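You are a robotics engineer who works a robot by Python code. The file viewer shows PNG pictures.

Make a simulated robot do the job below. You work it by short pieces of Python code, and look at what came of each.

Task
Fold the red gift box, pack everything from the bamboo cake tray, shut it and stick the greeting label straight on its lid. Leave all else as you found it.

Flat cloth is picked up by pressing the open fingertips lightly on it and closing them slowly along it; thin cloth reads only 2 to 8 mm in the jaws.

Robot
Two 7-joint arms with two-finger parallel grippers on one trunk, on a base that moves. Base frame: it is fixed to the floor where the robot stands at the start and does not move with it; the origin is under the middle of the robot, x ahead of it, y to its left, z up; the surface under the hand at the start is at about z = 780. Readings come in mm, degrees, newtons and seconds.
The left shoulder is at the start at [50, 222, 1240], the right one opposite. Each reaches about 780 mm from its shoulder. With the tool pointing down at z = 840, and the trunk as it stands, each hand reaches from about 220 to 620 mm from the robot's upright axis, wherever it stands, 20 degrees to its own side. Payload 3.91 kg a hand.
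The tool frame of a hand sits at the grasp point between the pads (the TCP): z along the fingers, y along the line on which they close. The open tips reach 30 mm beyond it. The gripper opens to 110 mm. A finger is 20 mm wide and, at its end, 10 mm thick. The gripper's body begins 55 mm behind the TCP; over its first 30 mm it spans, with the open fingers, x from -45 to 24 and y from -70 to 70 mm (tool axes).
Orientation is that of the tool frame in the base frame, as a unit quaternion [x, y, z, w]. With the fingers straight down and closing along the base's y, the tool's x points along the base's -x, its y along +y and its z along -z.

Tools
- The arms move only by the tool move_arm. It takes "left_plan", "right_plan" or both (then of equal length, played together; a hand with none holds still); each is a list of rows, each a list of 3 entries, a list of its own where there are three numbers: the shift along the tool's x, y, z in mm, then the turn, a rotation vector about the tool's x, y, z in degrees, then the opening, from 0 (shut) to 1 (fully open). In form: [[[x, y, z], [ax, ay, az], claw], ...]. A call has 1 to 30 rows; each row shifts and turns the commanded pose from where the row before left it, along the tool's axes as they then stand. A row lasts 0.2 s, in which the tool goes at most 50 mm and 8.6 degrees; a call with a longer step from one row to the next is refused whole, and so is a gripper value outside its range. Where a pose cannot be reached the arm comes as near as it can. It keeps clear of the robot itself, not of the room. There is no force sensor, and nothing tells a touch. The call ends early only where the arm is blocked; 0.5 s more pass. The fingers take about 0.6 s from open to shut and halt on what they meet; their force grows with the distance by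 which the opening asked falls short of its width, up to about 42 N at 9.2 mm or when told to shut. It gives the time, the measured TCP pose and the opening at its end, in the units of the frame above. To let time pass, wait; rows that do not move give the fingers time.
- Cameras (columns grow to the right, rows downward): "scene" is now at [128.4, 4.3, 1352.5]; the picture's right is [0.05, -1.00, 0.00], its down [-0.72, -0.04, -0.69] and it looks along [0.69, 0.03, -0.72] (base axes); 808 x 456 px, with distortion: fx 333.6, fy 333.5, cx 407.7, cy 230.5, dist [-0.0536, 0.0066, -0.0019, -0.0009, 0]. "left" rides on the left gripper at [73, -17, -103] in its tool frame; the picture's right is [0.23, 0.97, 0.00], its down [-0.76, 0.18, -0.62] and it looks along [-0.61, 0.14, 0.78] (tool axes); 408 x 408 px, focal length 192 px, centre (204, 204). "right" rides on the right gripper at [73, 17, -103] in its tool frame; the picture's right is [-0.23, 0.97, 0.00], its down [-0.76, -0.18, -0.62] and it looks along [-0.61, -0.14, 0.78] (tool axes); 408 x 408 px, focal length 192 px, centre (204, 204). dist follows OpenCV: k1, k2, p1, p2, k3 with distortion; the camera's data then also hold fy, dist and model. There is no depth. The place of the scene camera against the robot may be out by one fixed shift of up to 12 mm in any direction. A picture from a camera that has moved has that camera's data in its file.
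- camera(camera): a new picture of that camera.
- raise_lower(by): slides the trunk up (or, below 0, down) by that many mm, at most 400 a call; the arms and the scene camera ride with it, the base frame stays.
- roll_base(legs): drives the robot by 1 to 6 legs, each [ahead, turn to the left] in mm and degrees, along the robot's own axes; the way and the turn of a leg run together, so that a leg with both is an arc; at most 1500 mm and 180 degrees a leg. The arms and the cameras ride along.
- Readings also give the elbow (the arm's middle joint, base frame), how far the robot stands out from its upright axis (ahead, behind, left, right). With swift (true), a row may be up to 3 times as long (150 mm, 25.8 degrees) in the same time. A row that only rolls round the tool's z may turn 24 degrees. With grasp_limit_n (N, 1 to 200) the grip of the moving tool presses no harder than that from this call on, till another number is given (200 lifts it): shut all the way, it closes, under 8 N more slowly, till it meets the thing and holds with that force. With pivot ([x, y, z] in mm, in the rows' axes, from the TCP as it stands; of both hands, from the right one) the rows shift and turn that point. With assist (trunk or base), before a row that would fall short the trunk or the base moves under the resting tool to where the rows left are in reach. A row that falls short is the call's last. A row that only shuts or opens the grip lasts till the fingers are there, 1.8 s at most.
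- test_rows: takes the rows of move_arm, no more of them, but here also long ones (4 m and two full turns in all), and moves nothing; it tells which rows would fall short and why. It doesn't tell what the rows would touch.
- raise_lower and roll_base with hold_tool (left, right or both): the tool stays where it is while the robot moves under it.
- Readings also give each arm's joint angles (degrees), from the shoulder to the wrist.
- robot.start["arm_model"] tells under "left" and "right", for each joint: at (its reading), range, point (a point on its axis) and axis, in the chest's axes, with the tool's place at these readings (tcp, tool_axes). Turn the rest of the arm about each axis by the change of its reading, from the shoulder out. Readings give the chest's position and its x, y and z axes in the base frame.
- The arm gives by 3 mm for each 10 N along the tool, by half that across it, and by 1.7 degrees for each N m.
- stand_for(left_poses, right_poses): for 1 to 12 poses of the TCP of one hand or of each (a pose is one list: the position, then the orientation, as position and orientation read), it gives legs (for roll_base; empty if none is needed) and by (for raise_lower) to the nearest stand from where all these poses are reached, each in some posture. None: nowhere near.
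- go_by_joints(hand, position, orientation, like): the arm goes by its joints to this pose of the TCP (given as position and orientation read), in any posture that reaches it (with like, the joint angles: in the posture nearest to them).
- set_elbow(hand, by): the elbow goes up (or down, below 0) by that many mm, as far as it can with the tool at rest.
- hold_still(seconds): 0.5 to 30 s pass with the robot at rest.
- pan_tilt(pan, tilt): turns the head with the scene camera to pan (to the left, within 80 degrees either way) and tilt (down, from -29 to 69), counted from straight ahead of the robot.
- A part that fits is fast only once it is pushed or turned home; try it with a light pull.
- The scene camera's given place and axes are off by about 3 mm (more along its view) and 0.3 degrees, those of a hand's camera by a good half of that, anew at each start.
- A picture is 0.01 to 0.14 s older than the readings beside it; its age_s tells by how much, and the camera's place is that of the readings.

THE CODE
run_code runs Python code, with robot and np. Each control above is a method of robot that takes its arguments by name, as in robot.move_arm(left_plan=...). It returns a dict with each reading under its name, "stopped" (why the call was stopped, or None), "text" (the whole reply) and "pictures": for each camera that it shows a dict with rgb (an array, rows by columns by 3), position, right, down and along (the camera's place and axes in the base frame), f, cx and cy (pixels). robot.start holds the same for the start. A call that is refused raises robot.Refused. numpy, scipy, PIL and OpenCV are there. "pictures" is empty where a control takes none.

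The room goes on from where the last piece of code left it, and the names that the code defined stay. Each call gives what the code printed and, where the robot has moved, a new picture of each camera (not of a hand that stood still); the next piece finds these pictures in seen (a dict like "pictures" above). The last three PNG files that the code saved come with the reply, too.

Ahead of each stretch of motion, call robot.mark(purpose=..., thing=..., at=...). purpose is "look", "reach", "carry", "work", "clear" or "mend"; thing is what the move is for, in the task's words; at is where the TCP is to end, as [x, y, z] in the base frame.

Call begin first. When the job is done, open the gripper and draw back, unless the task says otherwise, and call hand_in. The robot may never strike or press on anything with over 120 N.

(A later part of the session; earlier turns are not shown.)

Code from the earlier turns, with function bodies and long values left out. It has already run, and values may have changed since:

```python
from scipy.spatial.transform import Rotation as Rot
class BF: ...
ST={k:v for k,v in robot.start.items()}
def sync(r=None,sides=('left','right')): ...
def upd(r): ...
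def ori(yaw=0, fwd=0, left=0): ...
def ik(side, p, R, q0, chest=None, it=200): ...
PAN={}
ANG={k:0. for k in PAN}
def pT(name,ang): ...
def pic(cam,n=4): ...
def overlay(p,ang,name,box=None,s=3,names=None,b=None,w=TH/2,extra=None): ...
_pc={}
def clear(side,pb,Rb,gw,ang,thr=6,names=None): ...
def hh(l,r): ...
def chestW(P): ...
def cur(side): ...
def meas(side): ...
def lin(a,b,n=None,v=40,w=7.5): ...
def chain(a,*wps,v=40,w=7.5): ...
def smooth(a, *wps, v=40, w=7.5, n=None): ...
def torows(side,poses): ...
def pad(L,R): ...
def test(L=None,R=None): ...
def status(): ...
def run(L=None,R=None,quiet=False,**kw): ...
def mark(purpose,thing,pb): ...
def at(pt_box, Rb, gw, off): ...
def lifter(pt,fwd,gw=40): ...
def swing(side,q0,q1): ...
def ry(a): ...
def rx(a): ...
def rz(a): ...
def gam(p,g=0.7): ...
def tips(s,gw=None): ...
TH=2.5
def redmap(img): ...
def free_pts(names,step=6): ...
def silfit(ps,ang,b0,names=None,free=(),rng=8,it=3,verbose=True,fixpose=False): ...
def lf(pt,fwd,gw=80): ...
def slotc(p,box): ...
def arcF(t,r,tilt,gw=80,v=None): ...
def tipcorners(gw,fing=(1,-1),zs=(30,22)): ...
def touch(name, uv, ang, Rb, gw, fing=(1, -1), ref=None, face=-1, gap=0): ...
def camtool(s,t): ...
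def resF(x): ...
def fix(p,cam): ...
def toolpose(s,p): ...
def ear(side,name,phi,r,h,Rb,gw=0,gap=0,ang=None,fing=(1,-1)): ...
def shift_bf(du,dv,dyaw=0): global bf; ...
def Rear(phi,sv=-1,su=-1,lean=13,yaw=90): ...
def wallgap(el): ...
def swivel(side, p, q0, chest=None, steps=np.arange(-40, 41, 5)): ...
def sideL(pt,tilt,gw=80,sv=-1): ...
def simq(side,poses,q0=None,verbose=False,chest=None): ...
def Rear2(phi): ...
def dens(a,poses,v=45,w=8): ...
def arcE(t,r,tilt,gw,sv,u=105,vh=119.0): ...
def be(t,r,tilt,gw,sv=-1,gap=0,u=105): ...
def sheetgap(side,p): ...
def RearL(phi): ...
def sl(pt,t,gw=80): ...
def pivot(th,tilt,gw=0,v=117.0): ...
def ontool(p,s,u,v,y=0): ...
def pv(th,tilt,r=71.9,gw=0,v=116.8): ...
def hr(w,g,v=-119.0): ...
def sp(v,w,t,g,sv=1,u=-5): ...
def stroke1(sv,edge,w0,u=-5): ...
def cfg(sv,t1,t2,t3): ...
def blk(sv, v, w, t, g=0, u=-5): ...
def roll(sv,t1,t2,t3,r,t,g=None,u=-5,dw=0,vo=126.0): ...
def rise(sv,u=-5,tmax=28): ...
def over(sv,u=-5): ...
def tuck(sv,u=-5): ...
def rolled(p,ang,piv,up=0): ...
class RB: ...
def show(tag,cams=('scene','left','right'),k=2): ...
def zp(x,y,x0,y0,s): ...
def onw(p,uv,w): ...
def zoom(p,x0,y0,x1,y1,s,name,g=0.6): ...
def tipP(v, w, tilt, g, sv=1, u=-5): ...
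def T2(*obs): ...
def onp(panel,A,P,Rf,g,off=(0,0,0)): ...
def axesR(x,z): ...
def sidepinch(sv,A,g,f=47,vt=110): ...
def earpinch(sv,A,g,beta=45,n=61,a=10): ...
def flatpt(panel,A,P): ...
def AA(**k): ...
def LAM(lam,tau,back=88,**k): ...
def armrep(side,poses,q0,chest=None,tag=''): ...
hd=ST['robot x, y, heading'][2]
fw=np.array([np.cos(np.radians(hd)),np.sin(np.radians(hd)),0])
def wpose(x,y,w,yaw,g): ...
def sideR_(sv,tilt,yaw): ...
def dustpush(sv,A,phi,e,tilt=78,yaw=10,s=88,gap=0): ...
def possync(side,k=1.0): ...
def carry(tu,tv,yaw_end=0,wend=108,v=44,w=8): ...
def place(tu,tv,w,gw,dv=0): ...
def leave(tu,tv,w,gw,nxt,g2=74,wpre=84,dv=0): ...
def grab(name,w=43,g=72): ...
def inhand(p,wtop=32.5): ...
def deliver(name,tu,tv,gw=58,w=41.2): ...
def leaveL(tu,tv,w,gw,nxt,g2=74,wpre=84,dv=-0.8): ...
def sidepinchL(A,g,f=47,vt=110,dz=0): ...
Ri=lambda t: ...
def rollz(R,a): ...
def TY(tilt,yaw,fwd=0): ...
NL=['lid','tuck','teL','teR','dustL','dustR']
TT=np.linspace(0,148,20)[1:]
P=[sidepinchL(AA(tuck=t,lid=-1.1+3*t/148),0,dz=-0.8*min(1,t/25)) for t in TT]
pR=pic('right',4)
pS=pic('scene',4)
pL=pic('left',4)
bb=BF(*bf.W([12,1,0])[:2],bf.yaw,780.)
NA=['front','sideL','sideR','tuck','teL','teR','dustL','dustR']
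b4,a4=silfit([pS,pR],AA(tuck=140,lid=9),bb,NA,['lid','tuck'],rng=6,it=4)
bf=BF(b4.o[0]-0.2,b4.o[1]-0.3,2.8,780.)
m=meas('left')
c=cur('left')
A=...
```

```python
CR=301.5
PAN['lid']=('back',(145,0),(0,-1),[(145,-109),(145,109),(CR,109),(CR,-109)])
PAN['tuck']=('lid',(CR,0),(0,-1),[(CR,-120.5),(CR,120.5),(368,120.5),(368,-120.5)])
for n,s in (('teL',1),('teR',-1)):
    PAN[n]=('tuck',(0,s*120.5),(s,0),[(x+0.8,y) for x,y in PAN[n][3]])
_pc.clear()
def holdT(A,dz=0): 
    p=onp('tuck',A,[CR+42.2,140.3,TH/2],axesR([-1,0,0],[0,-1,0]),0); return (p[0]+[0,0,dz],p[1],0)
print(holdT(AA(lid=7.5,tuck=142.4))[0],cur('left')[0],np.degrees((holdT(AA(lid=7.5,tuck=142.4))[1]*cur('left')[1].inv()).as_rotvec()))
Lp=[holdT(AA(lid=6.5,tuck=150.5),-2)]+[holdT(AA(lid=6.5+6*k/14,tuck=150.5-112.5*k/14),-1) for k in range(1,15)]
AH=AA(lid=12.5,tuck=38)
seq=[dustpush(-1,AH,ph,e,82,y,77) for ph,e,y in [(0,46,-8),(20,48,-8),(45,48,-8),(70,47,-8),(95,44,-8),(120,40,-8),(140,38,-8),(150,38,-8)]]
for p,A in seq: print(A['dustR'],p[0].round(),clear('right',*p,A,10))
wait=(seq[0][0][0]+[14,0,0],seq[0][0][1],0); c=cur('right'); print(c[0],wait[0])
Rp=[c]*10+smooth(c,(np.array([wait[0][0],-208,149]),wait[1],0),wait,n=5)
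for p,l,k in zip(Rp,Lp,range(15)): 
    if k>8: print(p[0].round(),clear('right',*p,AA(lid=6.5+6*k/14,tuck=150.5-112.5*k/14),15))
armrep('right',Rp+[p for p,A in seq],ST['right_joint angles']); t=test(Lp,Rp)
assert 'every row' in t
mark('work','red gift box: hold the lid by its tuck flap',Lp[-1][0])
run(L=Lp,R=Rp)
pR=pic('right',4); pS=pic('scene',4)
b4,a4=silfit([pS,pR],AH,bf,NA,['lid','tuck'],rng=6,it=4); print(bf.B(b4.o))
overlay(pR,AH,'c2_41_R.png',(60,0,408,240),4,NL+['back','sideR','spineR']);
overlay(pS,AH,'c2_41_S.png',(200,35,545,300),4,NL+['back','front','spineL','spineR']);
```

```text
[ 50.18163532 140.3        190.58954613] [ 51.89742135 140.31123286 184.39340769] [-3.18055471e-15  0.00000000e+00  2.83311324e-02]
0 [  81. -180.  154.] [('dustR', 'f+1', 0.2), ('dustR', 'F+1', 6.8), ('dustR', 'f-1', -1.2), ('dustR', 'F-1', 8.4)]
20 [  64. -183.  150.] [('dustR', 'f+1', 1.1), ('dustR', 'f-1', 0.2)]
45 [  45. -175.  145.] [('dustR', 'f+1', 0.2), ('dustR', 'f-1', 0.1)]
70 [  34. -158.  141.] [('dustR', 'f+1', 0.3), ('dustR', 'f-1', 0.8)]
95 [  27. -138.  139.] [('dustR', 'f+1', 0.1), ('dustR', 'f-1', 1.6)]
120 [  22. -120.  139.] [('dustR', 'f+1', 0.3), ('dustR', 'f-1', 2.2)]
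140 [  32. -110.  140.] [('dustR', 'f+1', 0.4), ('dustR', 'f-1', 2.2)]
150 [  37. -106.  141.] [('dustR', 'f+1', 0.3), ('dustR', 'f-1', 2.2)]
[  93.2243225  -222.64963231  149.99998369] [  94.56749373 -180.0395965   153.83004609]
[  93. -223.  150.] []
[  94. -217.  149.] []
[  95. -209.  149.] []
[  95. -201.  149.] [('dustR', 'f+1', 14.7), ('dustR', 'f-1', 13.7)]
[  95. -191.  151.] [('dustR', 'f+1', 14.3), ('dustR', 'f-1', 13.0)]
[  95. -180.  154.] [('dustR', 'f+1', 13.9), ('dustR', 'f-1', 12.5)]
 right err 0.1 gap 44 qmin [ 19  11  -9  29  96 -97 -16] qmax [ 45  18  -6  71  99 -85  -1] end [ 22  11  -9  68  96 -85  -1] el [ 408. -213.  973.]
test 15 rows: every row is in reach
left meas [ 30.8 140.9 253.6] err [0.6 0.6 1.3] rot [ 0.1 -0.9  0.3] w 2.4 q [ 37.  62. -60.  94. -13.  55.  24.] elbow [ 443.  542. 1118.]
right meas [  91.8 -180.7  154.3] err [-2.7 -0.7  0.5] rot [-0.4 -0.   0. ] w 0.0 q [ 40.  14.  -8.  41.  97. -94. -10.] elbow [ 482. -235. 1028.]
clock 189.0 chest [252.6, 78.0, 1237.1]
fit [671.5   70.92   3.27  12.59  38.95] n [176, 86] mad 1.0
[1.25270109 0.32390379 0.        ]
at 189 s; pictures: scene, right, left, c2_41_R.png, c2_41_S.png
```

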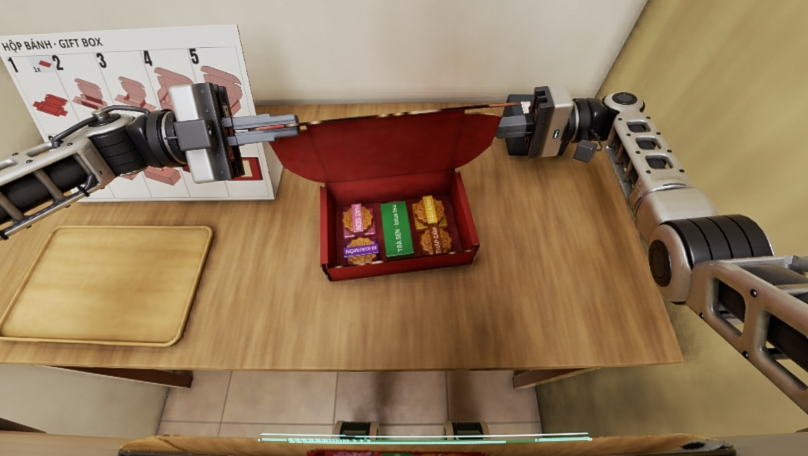

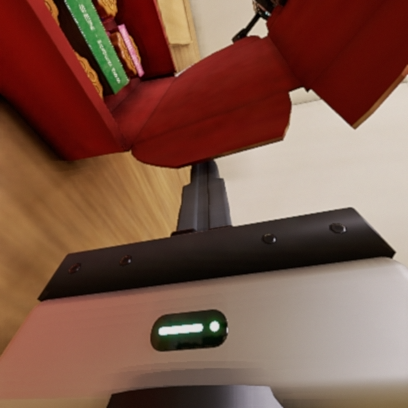

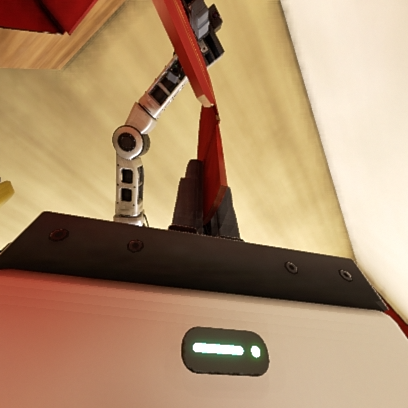

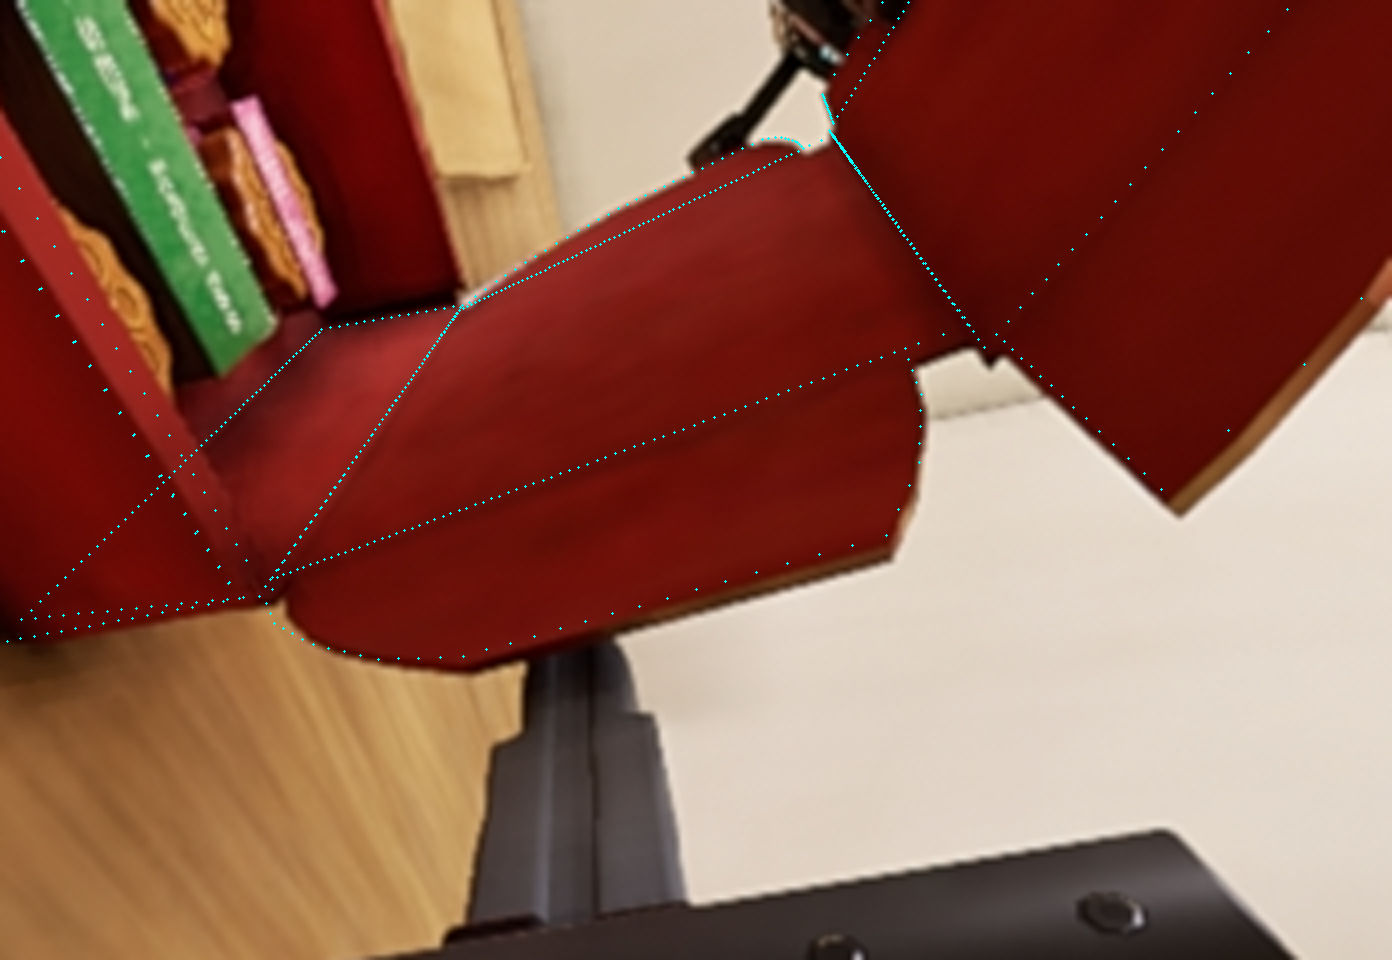

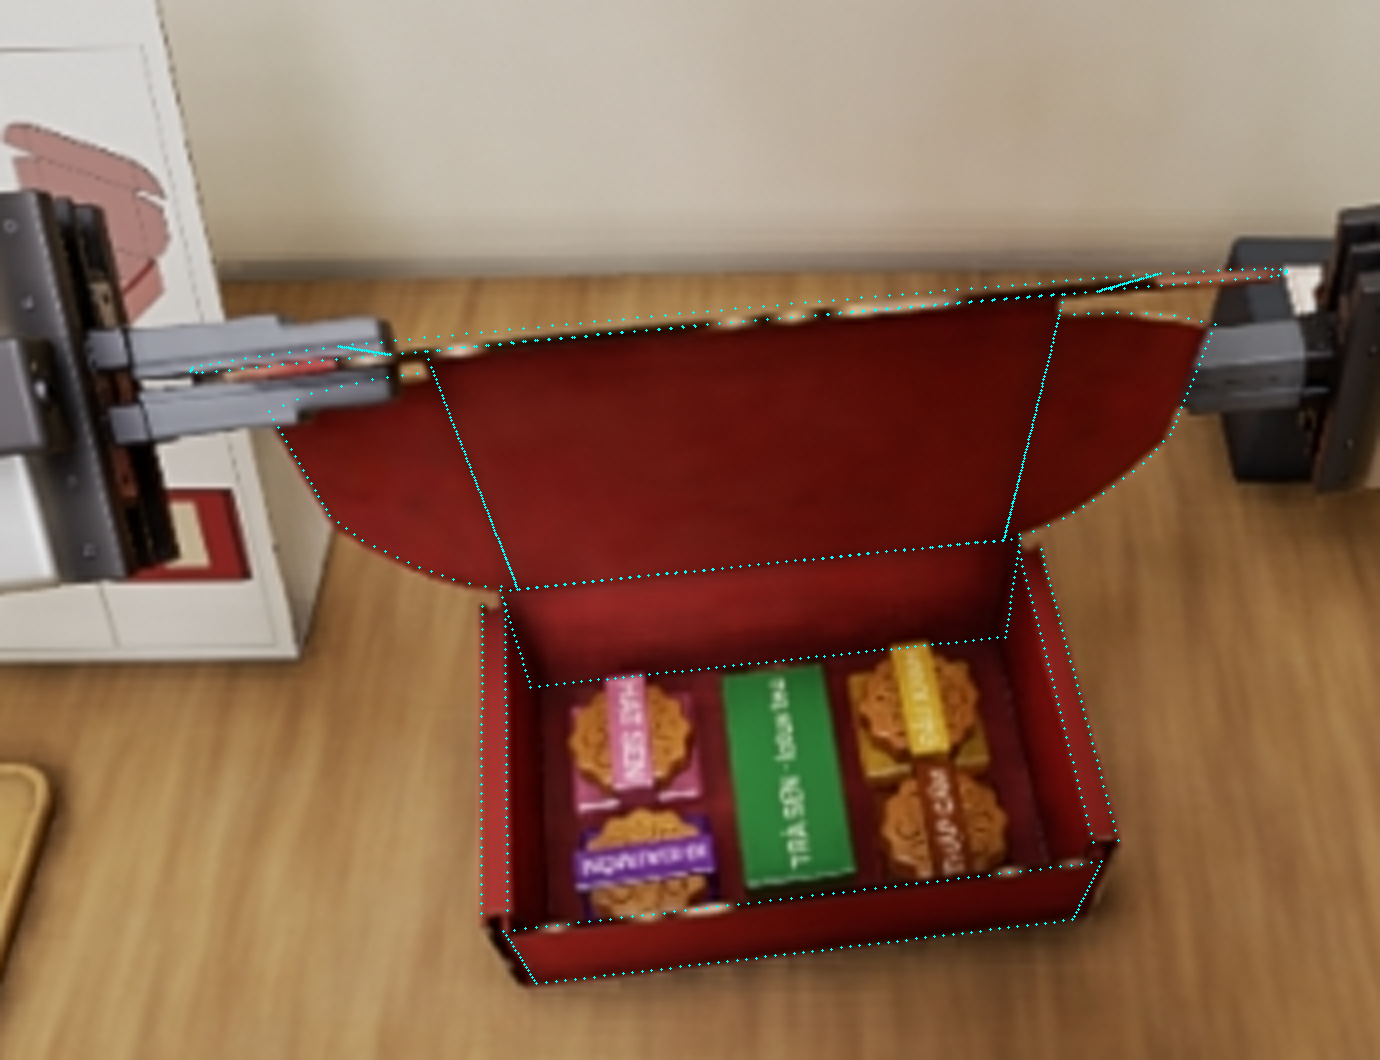

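```python
shift_bf(0.8,0.2,0.2); R0=ori(0,0,0); possync('right',0.7)
seq=[dustpush(-1,AH,ph,e,82,y,77) for ph,e,y in [(0,46,-8),(20,48,-8),(45,48,-8),(70,47,-8),(95,44,-8),(120,40,-8),(140,38,-8),(150,38,-8)]]
W=[p for p,A in seq[1:]]
W=[(p[0]+d,p[1],0) for p,d in zip(W,[(-1,0,0),(-3,1,0),(-2,2,0),(0,3,0),(2,3,0),(4,3,0),(6,2,0)])]
Rp=smooth(cur('right'),*W,v=15)
print(len(Rp)); assert 'every row' in test(R=Rp)
mark('work','red gift box: crease the right dust flap',Rp[-1][0])
run(R=Rp)
pR=pic('right',4); pS=pic('scene',4)
A=dict(AH,dustR=150)
b4,a4=silfit([pS],A,bf,['front','sideL','sideR','tuck','teL','teR','dustL'],['lid'],rng=8,it=4); print(bf.B(b4.o))
A.update(a4)
overlay(pR,A,'c2_42_R.png',(60,0,408,240),4,NL+['back','sideR','spineR'],b=b4);
overlay(pS,A,'c2_42_S.png',(200,35,545,300),4,NL+['back','front','spineL','spineR'],b=b4);
```

```text
10
test 10 rows: every row is in reach
left meas [ 31.8 142.8 255.5] err [1.9 2.8 3.2] rot [-0.1 -0.8  0.2] w 2.4 q [ 37.  62. -59.  94. -13.  55.  24.] elbow [ 443.  542. 1118.]
right meas [  41.3 -105.6  137.6] err [-1.5 -1.8 -3. ] rot [-0.4  0.   0.1] w 0.0 q [ 23.  10.  -9.  66.  95. -86.  -2.] elbow [ 416. -209.  975.]
clock 191.4 chest [252.3, 78.0, 1237.1]
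fit [669.07  72.04   2.66  14.88] n [88] mad 0.52
[-1.90576213  1.37103653  0.        ]
at 191 s; pictures: scene, right, c2_42_R.png, c2_42_S.png
```

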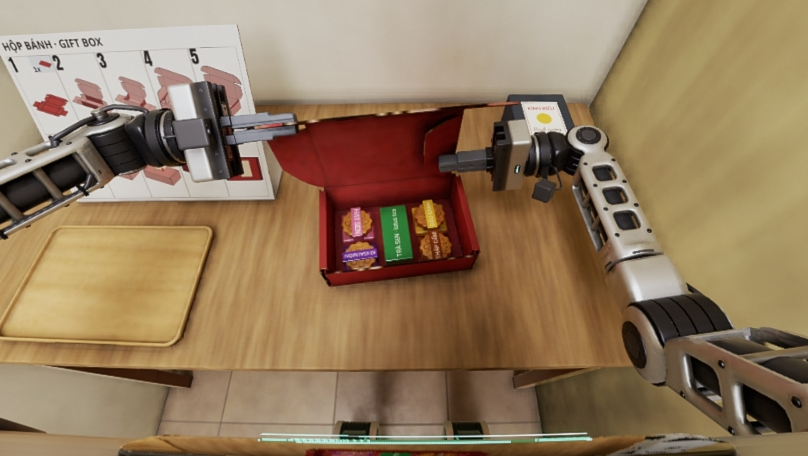

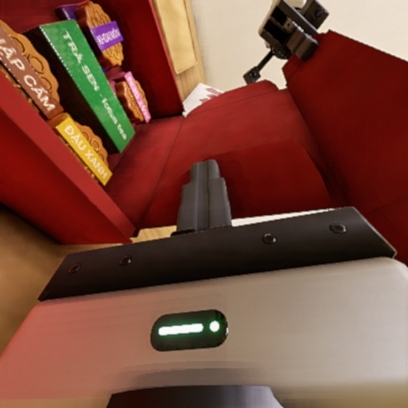

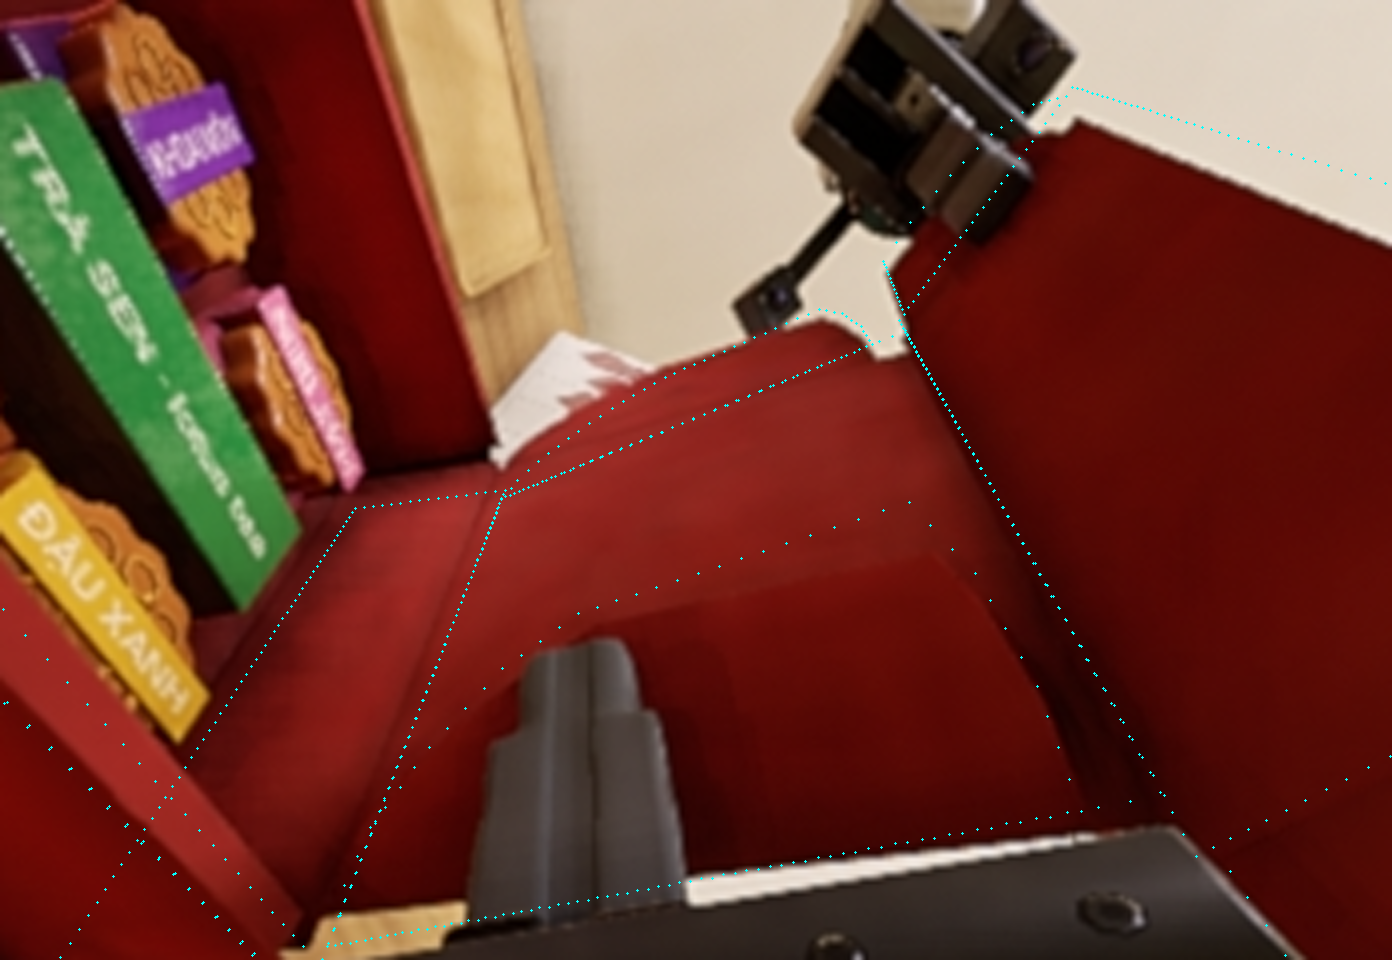

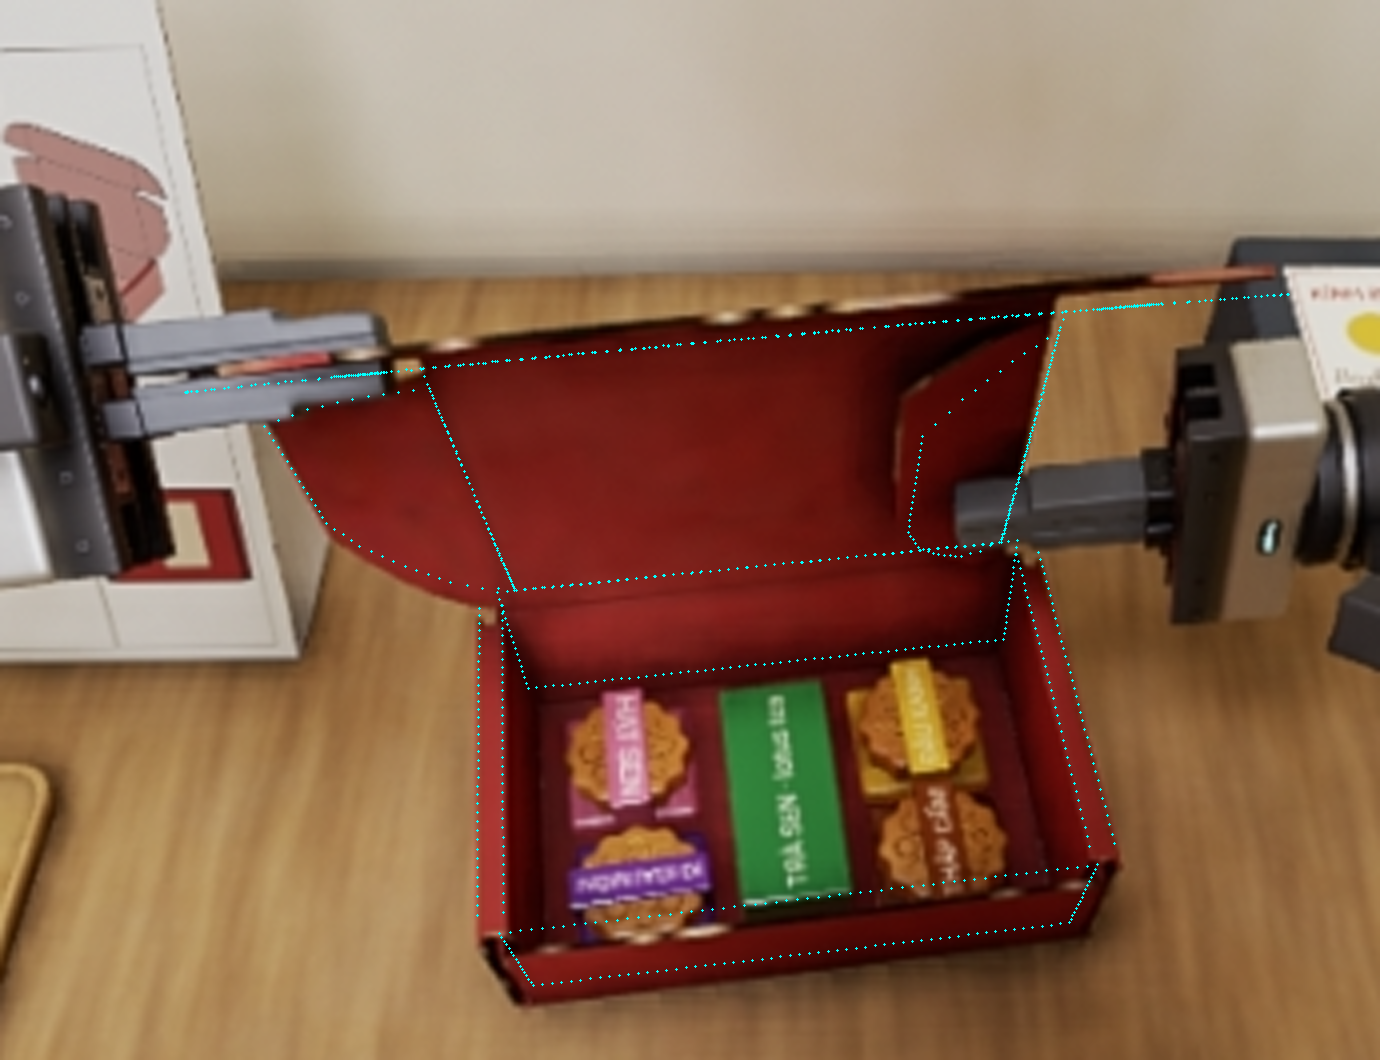

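```python
bb=BF(*bf.W([-11,2,0])[:2],bf.yaw,780.)
b4,a4=silfit([pS],dict(AH,lid=8,tuck=43,dustR=160),bb,['front','sideL','sideR','tuck','teL','teR','dustL'],['lid'],rng=5,it=4); print(bf.B(b4.o))
bf=BF(b4.o[0],b4.o[1],b4.yaw,780.); R0=ori(0,0,0)
def flapstate():
    # lid and tuck angle from the left hand's grip
    m=meas('left'); fdir=-m[1].apply([1,0,0]); ang=np.degrees(np.arctan2(fdir[2],fdir[0]))%360
    C=m[0]-42.2*fdir; H=flatpt('back',ANG,[145,0,TH/2]); d=C-H; la=np.degrees(np.arctan2(d[2],d[0]))
    return la-ANG['back'],ang-la,np.hypot(d[0],d[2])
print(flapstate())
lid,tau,_=flapstate(); AH=AA(lid=lid,tuck=tau,dustR=84)
BETA=47
def earR(A,rho=0):
    b=np.radians(BETA); av=np.array([-np.cos(b),0,np.sin(b)]); nv=np.array([np.sin(b),0,np.cos(b)])
    return Rot.from_matrix(pT('tuck',A)[0])*rollz(axesR(nv,av),rho)
def earpinch(sv,A,g,n=62,a=10,dv=0):
    b=np.radians(BETA); av=np.array([-np.cos(b),0,np.sin(b)]); nv=np.array([np.sin(b),0,np.cos(b)])
    return onp('tuck',A,np.array([CR,sv*(120.5+dv),TH/2])+n*nv+a*av,axesR(nv,av),g,[0,0,30])
print(earR(AH).apply([0,1,0]).round(2),earR(AH,-58).apply([0,1,0]).round(2),earR(AH).apply([0,0,1]).round(2))
EQ=[]
for ph,rho,g,f,e in [(0,-56,46,40,30),(20,-52,44,41,31),(40,-42,38,42,33),(60,-28,30,44,35),(78,-12,22,45,36)]:
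    A=dict(AH,teR=ph); p=touch('teR',(CR+f,-(120.5+e)),A,earR(AH,rho),g,fing=(-1,)); EQ.append(p)
    print(ph,p[0].round(),clear('right',*p,A,8))
A=dict(AH,teR=90); p=earpinch(-1,A,2.5); print(p[0].round(),clear('right',*p,A,8), hh(cur('left'),p))
```

```text
fit [662.01  70.11   3.08  11.93] n [140] mad 1.45
[-9.06574803 -0.18739616  0.        ]
(np.float64(8.314800617177738), np.float64(43.03070889624179), np.float64(157.94621661575786))
[0. 1. 0.] [-0.85  0.53  0.  ] [-0.  0. -1.]
0 [  30. -129.  284.] [('tuck', 'f+1', 5.5), ('teR', 'f-1', 0.6)]
20 [  23. -131.  277.] [('teR', 'f-1', 0.3)]
40 [  13. -135.  269.] [('teR', 'f-1', 0.0)]
60 [   7. -129.  263.] [('teR', 'f-1', 0.1)]
78 [   9. -120.  258.] [('tuck', 'F+1', 5.6), ('tuck', 'F-1', 7.3), ('teR', 'f-1', 0.2), ('teR', 'F-1', 4.6)]
[  10. -120.  245.] [('tuck', 'F+1', 2.1), ('tuck', 'F-1', 2.3), ('teR', 'f+1', 0.0), ('teR', 'F+1', 0.0), ('teR', 'f-1', -0.0), ('teR', 'F-1', 0.0)] (175.9, 'f+1', 'body')
at 191 s; pictures: none, as the robot has not moved
```

```python
shift_bf(-1,0,0); R0=ori(0,0,0)
AH2=AA(lid=15,tuck=46,dustR=84)
def earseq(AH):
    EQ=[]
    for ph,rho,g,f,e in [(0,-56,48,40,30),(20,-52,46,41,31),(40,-42,40,42,33),(60,-28,32,45,35),(78,-12,22,46.5,37)]:
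        A=dict(AH,teR=ph); p=touch('teR',(CR+f,-(120.5+e)),A,earR(AH,rho),g,fing=(-1,)); EQ.append((p,A))
    return EQ
EQ=earseq(AH2)
for p,A in EQ: print(A['teR'],p[0].round(),clear('right',*p,A,8))
A=dict(AH2,teR=90); pe=earpinch(-1,A,2.5,n=63); print(pe[0].round(),clear('right',*pe,A,12))
pre=(EQ[0][0][0]-14*EQ[0][0][1].apply([0,0,1]),EQ[0][0][1],48)
c=cur('right'); print(c[0],pre[0])
o1=(c[0]+[-9,-22,0],c[1],0); o2=(c[0]+[-14,-58,4],c[1],0)
rv=(c[1].inv()*pre[1]).as_rotvec(); Ri=lambda t:c[1]*Rot.from_rotvec(rv*t); print(np.degrees(np.linalg.norm(rv)))
Rp=[o1,o2]+smooth(o2,(np.array([10,-205,185.]),Ri(0.27),10),(np.array([-8,-208,255.]),Ri(0.55),30),(np.array([-6,-170,296.]),Ri(0.82),48),pre,v=38,w=8.0)
cL=cur('left'); Lp=[cL]*3+lin(cL,holdT(AH2,-1),6); Lp+=[Lp[-1]]*(len(Rp)-len(Lp))
for p in Rp: print(p[0].round(),clear('right',*p,dict(AH2),18))
q=armrep('right',Rp,ST['right_joint angles']); q=armrep('right',[p for p,A in EQ]+[pe],q)
test(Lp,Rp);
```

```text
0 [   2. -129.  273.] [('tuck', 'f+1', 7.2), ('teR', 'f-1', 0.6)]
20 [  -4. -131.  265.] [('teR', 'f-1', 0.3)]
40 [ -12. -134.  256.] [('teR', 'f-1', 0.0)]
60 [ -17. -128.  250.] [('teR', 'f-1', 0.3)]
78 [ -15. -120.  245.] [('tuck', 'F+1', 7.3), ('teR', 'f-1', 0.2), ('teR', 'F-1', 4.6)]
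[ -12. -120.  232.] [('tuck', 'F+1', 3.1), ('tuck', 'F-1', 3.3), ('dustR', 'f+1', 8.7), ('dustR', 'f-1', 11.2), ('teR', 'f+1', 0.0), ('teR', 'F+1', 0.0), ('teR', 'f-1', -0.0), ('teR', 'F-1', 0.0)]
[  52.65778618 -103.64284453  140.62563756] [-2.86772266e-01 -1.28764907e+02  2.87118683e+02]
104.02668785210318
[  44. -126.  141.] [('lid', 'f+1', 8.7), ('lid', 'f-1', 10.7), ('dustR', 'f+1', -6.0), ('dustR', 'F+1', 8.6), ('dustR', 'f-1', -6.0), ('dustR', 'F-1', 10.3), ('teR', 'body', 17.6)]
[  39. -162.  145.] [('dustR', 'f+1', 15.6), ('dustR', 'f-1', 16.8)]
[  30. -178.  153.] []
[  22. -192.  163.] []
[  15. -202.  175.] []
[   9. -205.  188.] []
[   3. -207.  205.] []
[  -3. -207.  225.] []
[  -7. -208.  244.] []
[  -8. -208.  259.] []
[  -8. -201.  274.] []
[  -7. -190.  287.] []
[  -6. -176.  295.] []
[  -5. -163.  296.] [('teR', 'f-1', 17.0)]
[  -3. -147.  294.] [('tuck', 'f+1', 10.8), ('teR', 'f+1', 12.9), ('teR', 'f-1', 12.8)]
[  -0. -129.  287.] [('tuck', 'f+1', 7.2), ('teR', 'f+1', 14.6), ('teR', 'f-1', 10.3)]
 right err 0.0 gap 20 qmin [  23   12  -53   65   63 -115   -3] qmax [ 62  33  -5 111  98 -88   4] end [  62   27  -53  111   63 -115    4] el [ 520. -287. 1119.]
 right err 0.1 gap 51 qmin [  50   24  -54  111   51 -115    3] qmax [  60   28  -51  115   61 -113   56] end [  50   24  -51  113   51 -114   56] el [ 494. -274. 1068.]
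test 16 rows: every row is in reach
at 191 s; pictures: scene
```

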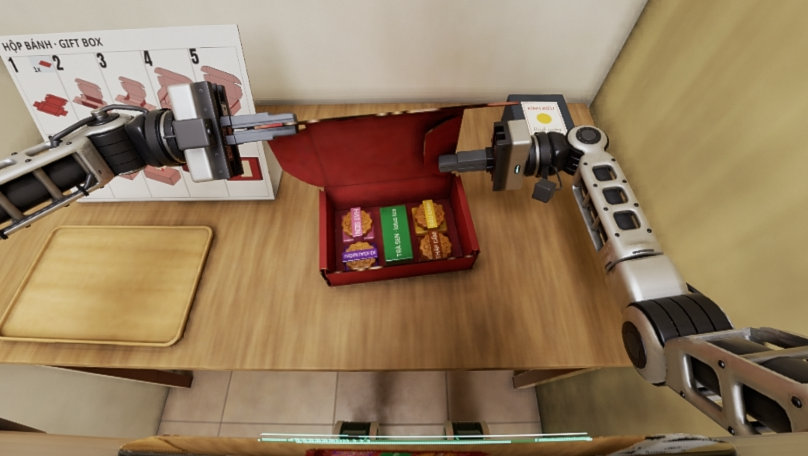

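```python
best=[]
for (u1_,v1_,w1_),(u2_,v2_,w2_),(u3_,v3_,w3_),ts in [((10,-205,185),(-8,-208,255),(-6,-170,296),(0.27,0.55,0.82)),((0,-175,165),(-45,-165,225),(-38,-145,285),(0.27,0.6,0.85)),((-5,-165,160),(-50,-145,220),(-40,-135,282),(0.3,0.62,0.86)),((-5,-165,160),(-50,-145,220),(-40,-135,282),(0.2,0.45,0.7))]:
    Rq=[o1,o2]+smooth(o2,(np.array([u1_,v1_,w1_],float),Ri(ts[0]),10),(np.array([u2_,v2_,w2_],float),Ri(ts[1]),30),(np.array([u3_,v3_,w3_],float),Ri(ts[2]),48),pre,v=38,w=8.0)
    o=simq('right',Rq); print([ (i,x) for i,p in enumerate(Rq) for x in clear('right',*p,AH2,10) if i>1]); best.append(Rq)
```

```text
right wallgap [116, 99, 82, 67, 54, 44, 35, 27, 22, 20, 22, 28, 30, 35, 45, 59] maxerr 0.0 qmin [  23.   12.  -53.   65.   63. -115.   -3.] qmax [ 62.  33.  -5. 111.  98. -88.   4.] end [  62.   27.  -53.  111.   63. -115.    4.]
[(15, ('tuck', 'f+1', 7.2))]
right wallgap [116, 99, 87, 75, 64, 54, 45, 36, 29, 25, 26, 32, 26, 26, 41, 56] maxerr 0.0 qmin [  22.   12.  -54.   65.   64. -114.   -3.] qmax [ 63.  33.  -5. 118.  98. -88.  11.] end [  63.   27.  -54.  111.   64. -114.    4.]
[(14, ('teR', 'f-1', 1.8)), (15, ('tuck', 'f+1', 7.2))]
right wallgap [116, 99, 88, 79, 69, 59, 50, 42, 36, 33, 35, 40, 32, 29, 42, 57] maxerr 0.0 qmin [  22.   12.  -54.   65.   64. -114.   -3.] qmax [ 62.  33.  -5. 118.  98. -88.  12.] end [  62.   27.  -54.  111.   64. -114.    4.]
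[(4, ('teR', 'body', 6.9)), (5, ('teR', 'body', 3.1)), (6, ('teR', 'body', 4.3)), (7, ('teR', 'body', 9.7)), (13, ('teR', 'f-1', 9.4)), (14, ('teR', 'f-1', 0.2)), (15, ('tuck', 'f+1', 7.2))]
right wallgap [116, 99, 86, 74, 63, 52, 43, 37, 36, 39, 44, 49, 46, 47, 50, 56] maxerr 0.0 qmin [  18.   12.  -54.   65.   64. -114.   -2.] qmax [ 63.  30.  -5. 115.  98. -88.  14.] end [  63.   27.  -54.  111.   64. -114.    4.]
[(12, ('teR', 'f-1', 3.1)), (13, ('teR', 'f-1', -2.1)), (14, ('teR', 'f-1', 1.2)), (15, ('tuck', 'f+1', 7.2))]
at 191 s; pictures: none, as the robot has not moved
```

```python
Rq=[o1,o2]+smooth(o2,(np.array([-2,-176,163.]),Ri(0.2),10),(np.array([-50,-162,228.]),Ri(0.46),30),(np.array([-38,-146,297.]),Ri(0.76),48),pre,v=38,w=8.0)
o=simq('right',Rq); bad=[(i,x) for i,p in enumerate(Rq) for x in clear('right',*p,AH2,11) if 1<i<len(Rq)-1]; print(bad)
Lp=[cL]*3+lin(cL,holdT(AH2,-1),6); Lp+=[Lp[-1]]*(len(Rq)-len(Lp))
if min(wallgap(x[3]) for x in o)>28 and all(x[1][2]>6 for x in bad) and 'every row' in test(Lp,Rq):
    mark('reach','red gift box: right tuck ear',pre[0])
    run(L=Lp,R=Rq)
    pR=pic('right',4); pS=pic('scene',4); print(flapstate())
    overlay(pR,AH2,'c2_43_R.png',(40,0,368,260),4,NL+['spineR','front']);
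    overlay(pS,AH2,'c2_43_S.png',(200,35,545,300),4,NL+['back','front','spineL','spineR']);
```

```text
right wallgap [116, 99, 84, 71, 59, 47, 36, 29, 27, 29, 34, 28, 36, 39, 46, 58] maxerr 0.0 qmin [  19.   12.  -53.   65.   63. -115.   -2.] qmax [ 62.  32.  -5. 116.  98. -88.  14.] end [  62.   27.  -53.  111.   63. -115.    4.]
[(13, ('teR', 'f-1', 10.1)), (14, ('teR', 'f-1', 8.6))]
at 191 s; pictures: none, as the robot has not moved
```

```python
import io,contextlib
def gaps(poses,q0=None):
    with contextlib.redirect_stdout(io.StringIO()): o=simq('right',poses,q0)
    return np.array([wallgap(x[3]) for x in o]),max(x[1] for x in o),o
res=[]
for y1,f1,l1 in [(10,10,62),(15,20,58)]:
  for y2,f2,l2 in [(25,25,35),(25,35,30),(30,40,20),(20,25,22)]:
    for y3,f3,l3 in [(45,25,8),(45,20,0),(45,30,-3)]:
      for v2 in (-160,-135):
        Rq=[o1,o2]+smooth(o2,(np.array([0,-172,158.]),ori(y1,f1,l1),10),(np.array([-52,v2,222.]),ori(y2,f2,l2),30),(np.array([-38,-140,297.]),ori(y3,f3,l3),48),pre,v=38,w=8.0)
        g,e,o=gaps(Rq); bad=[x[2] for i,p in enumerate(Rq) for x in clear('right',*p,AH2,11,['tuck','teR','dustR']) if 1<i<len(Rq)-1]
        res.append((round(g.min()),round(e,1),min(bad+[11]),len(Rq),(y1,f1,l1),(y2,f2,l2),(y3,f3,l3),v2,Rq))
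res.sort(key=lambda r:-r[0])
for r in res[:14]: print(r[:8])
```

```text
(35, np.float64(0.1), 11, 19, (15, 20, 58), (30, 40, 20), (45, 25, 8), -135)
(32, np.float64(0.1), 11, 18, (15, 20, 58), (20, 25, 22), (45, 25, 8), -135)
(31, np.float64(0.1), 11, 19, (10, 10, 62), (30, 40, 20), (45, 25, 8), -135)
(31, np.float64(0.1), 11, 20, (15, 20, 58), (30, 40, 20), (45, 20, 0), -135)
(30, np.float64(0.0), 11, 19, (10, 10, 62), (25, 35, 30), (45, 25, 8), -135)
(30, np.float64(0.0), 11, 19, (10, 10, 62), (25, 35, 30), (45, 20, 0), -135)
(30, np.float64(0.0), 11, 20, (10, 10, 62), (30, 40, 20), (45, 20, 0), -135)
(30, np.float64(0.1), 11, 20, (15, 20, 58), (25, 35, 30), (45, 30, -3), -135)
(30, np.float64(0.0), 11, 20, (15, 20, 58), (20, 25, 22), (45, 30, -3), -135)
(29, np.float64(0.0), 11, 18, (10, 10, 62), (20, 25, 22), (45, 25, 8), -135)
(29, np.float64(0.1), 11, 18, (10, 10, 62), (20, 25, 22), (45, 20, 0), -135)
(29, np.float64(0.0), 11, 20, (10, 10, 62), (20, 25, 22), (45, 30, -3), -135)
(29, np.float64(0.0), 11, 18, (15, 20, 58), (25, 25, 35), (45, 20, 0), -135)
(29, np.float64(0.1), 11, 19, (15, 20, 58), (25, 35, 30), (45, 25, 8), -135)
at 191 s; pictures: none, as the robot has not moved
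```

```python
ch0=np.array(ST['chest position'])
Rbest=[r for r in res if r[4:8]==((15,20,58),(20,25,22),(45,25,8),-135)][0][8]
print([max([int(wallgap(x[1])) for x in swivel('right',p,o_[0]) if x[2]<1 and x[1][2]<1200]) for p,o_ in zip(Rbest,gaps(Rbest)[2])])
low=[earpinch(-1,LAM(l,t),0,63) for l,t in [(79,46),(70,41),(60,35),(50,29),(40,22),(32,15),(25,10),(20,7),(16,6),(14,12),(14,19)]]
def dpL(lam,tau,ph,e,s,tilt,yaw): return dustpush(1,LAM(lam,tau),ph,e,tilt,yaw,s)[0]
for back in (0,50,90,130):
    ch=(ch0-fw*back,hd); q=np.array(ST['right_joint angles'],float); G=[]
    for k in range(1,5): q=ik('right',bf.W(cur('right')[0]),bf.R*cur('right')[1],q,(ch0-fw*back*k/4,hd))[0]
    for p in Rbest+[p for p,A in EQ]+low:
        q,ep,er,el=ik('right',bf.W(p[0]),bf.R*p[1],q,ch); G.append(int(wallgap(el)))
    print(back,G,q.round())
    p=dpL(79,46,0,46,85,75,-12); print('  left wrist dist',np.linalg.norm(bf.W(p[0]+p[1].apply([0,0,-190]))-(ch[0]+Rot.from_euler('z',hd,degrees=True).apply([50,222,0]))).round())
```

```text
[234, 202, 205, 215, 226, 246, 249, 252, 255, 235, 199, 127, 84, 50, 43, 38, 43, 56]
0 [116, 99, 87, 77, 67, 58, 48, 38, 33, 32, 35, 35, 38, 41, 43, 38, 43, 56, 54, 51, 47, 54, 65, 66, 52, 36, 22, 10, 3, -2, -6, -9, -12, -12] [ 14.  44. -81. 128. -27. -76.  82.]
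  left wrist dist 449.0
50 [128, 110, 98, 87, 76, 66, 55, 45, 39, 38, 40, 39, 40, 42, 44, 53, 69, 82, 81, 77, 75, 82, 90, 94, 77, 61, 44, 30, 23, 16, 11, 7, 3, 2] [ 10.  40. -66. 123. -20. -69.  71.]
  left wrist dist 488.0
90 [148, 129, 111, 98, 86, 75, 64, 53, 47, 44, 45, 45, 45, 47, 49, 58, 76, 98, 98, 94, 91, 97, 111, 115, 98, 80, 63, 49, 42, 34, 30, 26, 20, 19] [  9.  35. -58. 118. -15. -65.  63.]
  left wrist dist 521.0
130 [149, 132, 129, 122, 112, 103, 94, 86, 80, 77, 76, 73, 72, 72, 73, 82, 99, 123, 123, 119, 116, 122, 135, 139, 121, 104, 87, 73, 66, 59, 54, 49, 44, 43] [ 10.  30. -50. 112. -11. -62.  54.]
  left wrist dist 555.0
at 191 s; pictures: none, as the robot has not moved
```

```python
mark('clear','red gift box: right dust flap',o2[0])
run(R=[o1,((o1[0]+o2[0])/2,o2[1],0),(o2[0]+[0,-6,0],o2[1],0)],quiet=True)
pR=pic('right',4); pS=pic('scene',4)
overlay(pS,AH,'c2_43_S.png',(200,35,545,300),4,NL+['back','front','spineL','spineR']);
cL0=cur('left'); mL0=meas('left')
mark('reach','red gift box: right tuck ear',pre[0])
r=robot.roll_base(legs=[[-120,0]],hold_tool='left'); upd(r); print(r['text'])
sync(sides=['right']); status(); print(meas('left')[0]-mL0[0])
```

```text
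clock: 195.3
left_position: [695.4, 214.8, 1035.5]
left_orientation: [0.649, 0.277, -0.243, 0.665]
left_width: 2.4
left_joint angles: [54.5, 41.1, -64.1, 57.3, -17.6, 70.1, 29.1]
left_elbow: [413.1, 469.5, 1106.7]
right_position: [589.1, -85.1, 925.1]
right_orientation: [0.032, 0.756, 0.653, 0.03]
right_width: 0.0
right_joint angles: [23.2, 16.4, -4.8, 65.1, 98.4, -92.0, -2.5]
right_elbow: [290.0, -229.5, 979.9]
trunk travel left (down, up): [-479.0, 4.0]
robot x, y, heading: [137.3, 87.7, -4.7]
stands out: [596.0, 293.0, 473.0, 363.0]
chest position: [133.7, 88.2, 1237.5]
chest axes: [[0.9967, -0.0815, 0.001], [0.0815, 0.9967, -0.0001], [-0.001, 0.0002, 1.0]]
head pan, tilt: [0.1, 60.1]
left meas [ 42.1 142.7 255.5] err [2.  2.6 3.2] rot [-0.2 -0.8  0.2] w 2.4 q [ 54.  41. -64.  57. -18.  70.  29.] elbow [ 413.  470. 1107.]
right meas [ -80.2 -151.1  145.1] err [0. 0. 0.] rot [0. 0. 0.] w 0.0 q [ 23.  16.  -5.  65.  98. -92.  -2.] elbow [ 290. -230.  980.]
clock 195.3 chest [133.7, 88.2, 1237.5]
[ 0.28880411 -0.21585224  0.        ]
at 195 s; pictures: scene, right, c2_43_S.png
```

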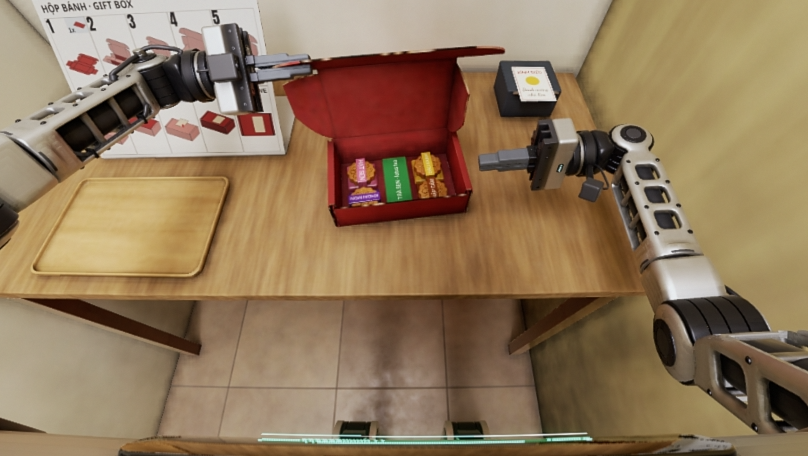

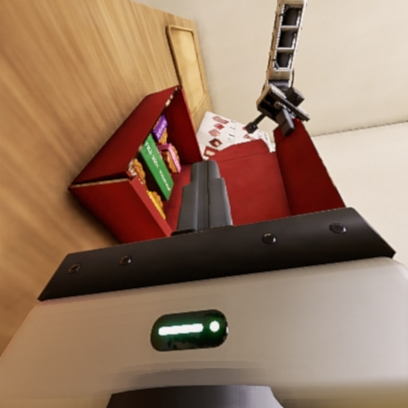

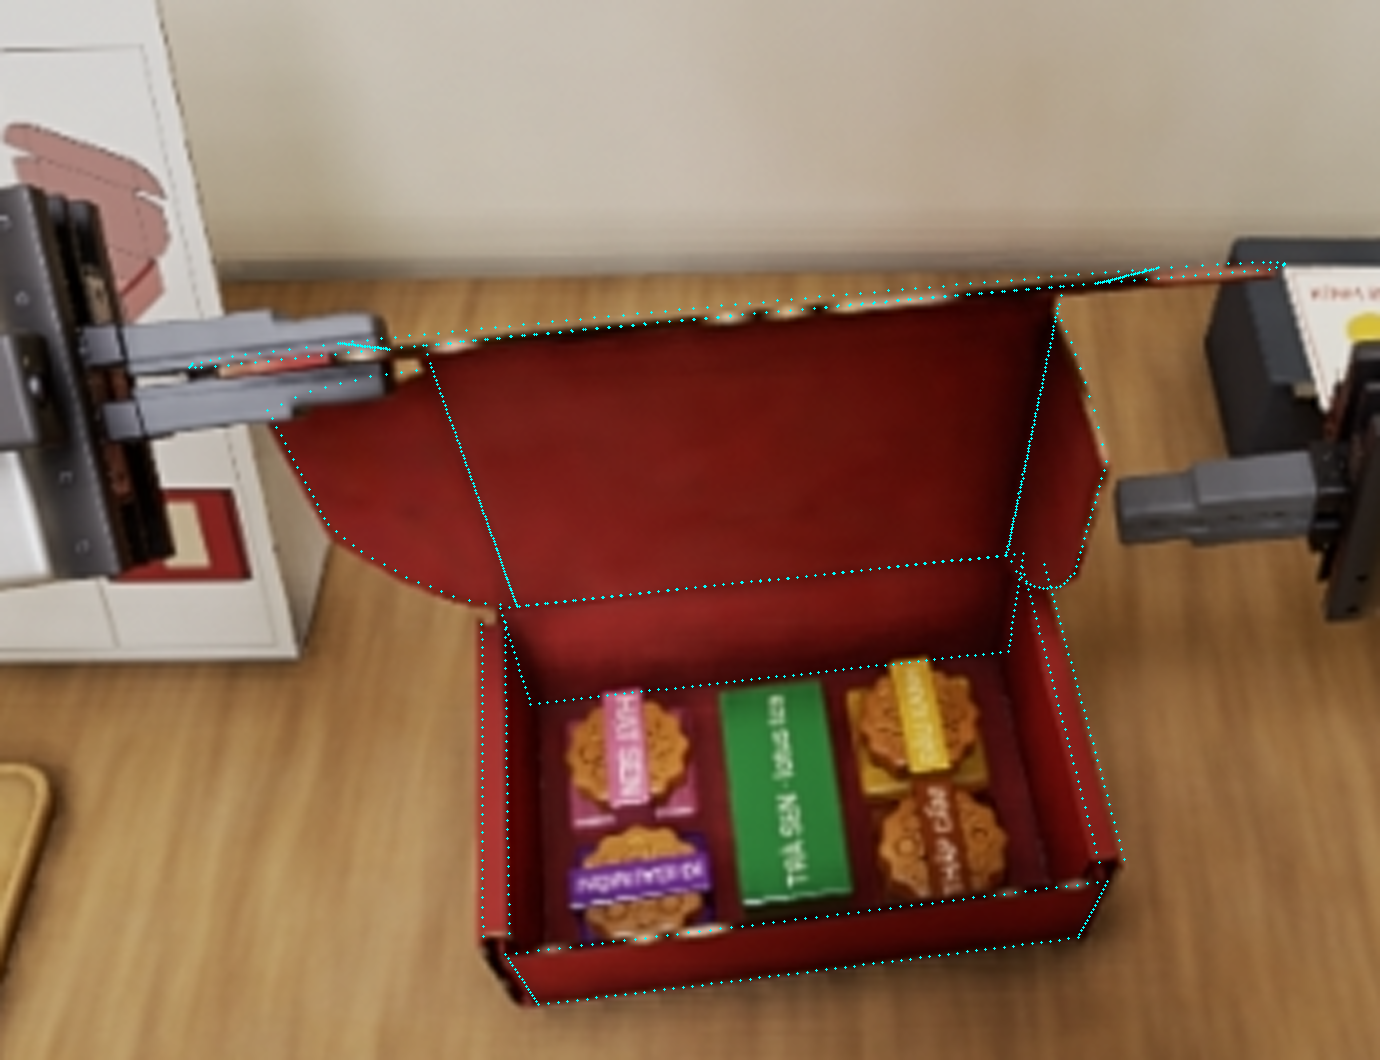

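```python
pR=pic('right',4); pS=pic('scene',6)
lid,tau,d=flapstate(); print(lid,tau,d); AH=AA(lid=lid,tuck=tau,dustR=84)
b4,a4=silfit([pS],AH,bf,['front','sideL','sideR','spineL','spineR','dustL','dustR','lid'],['lid','dustR'],rng=5,it=4); print(bf.B(b4.o))
b5,a5=silfit([pR],AH,bf,['front','sideL','sideR','spineL','spineR','tuck','teL'],['front'],rng=5,it=4); print(bf.B(b5.o))
overlay(pR,AH,'c2_44_R.png',(60,60,360,260),5,['front','sideR','spineR','spineL','tuck','teL','innerL']);
overlay(pS,AH,'c2_44_S.png',(260,25,520,240),5,NL+['back','front','spineL','spineR']);
```

```text
7.926598838822983 43.38719886802586 157.861486378343
fit [661.28  71.86   2.99  10.3   83.13] n [216] mad 0.56
[0.36901325 1.78716797 0.        ]
fit [665.41  68.8    1.91  80.54] n [146] mad 1.78
[ 4.32868627 -1.49486254  0.        ]
at 195 s; pictures: c2_44_R.png, c2_44_S.png
```

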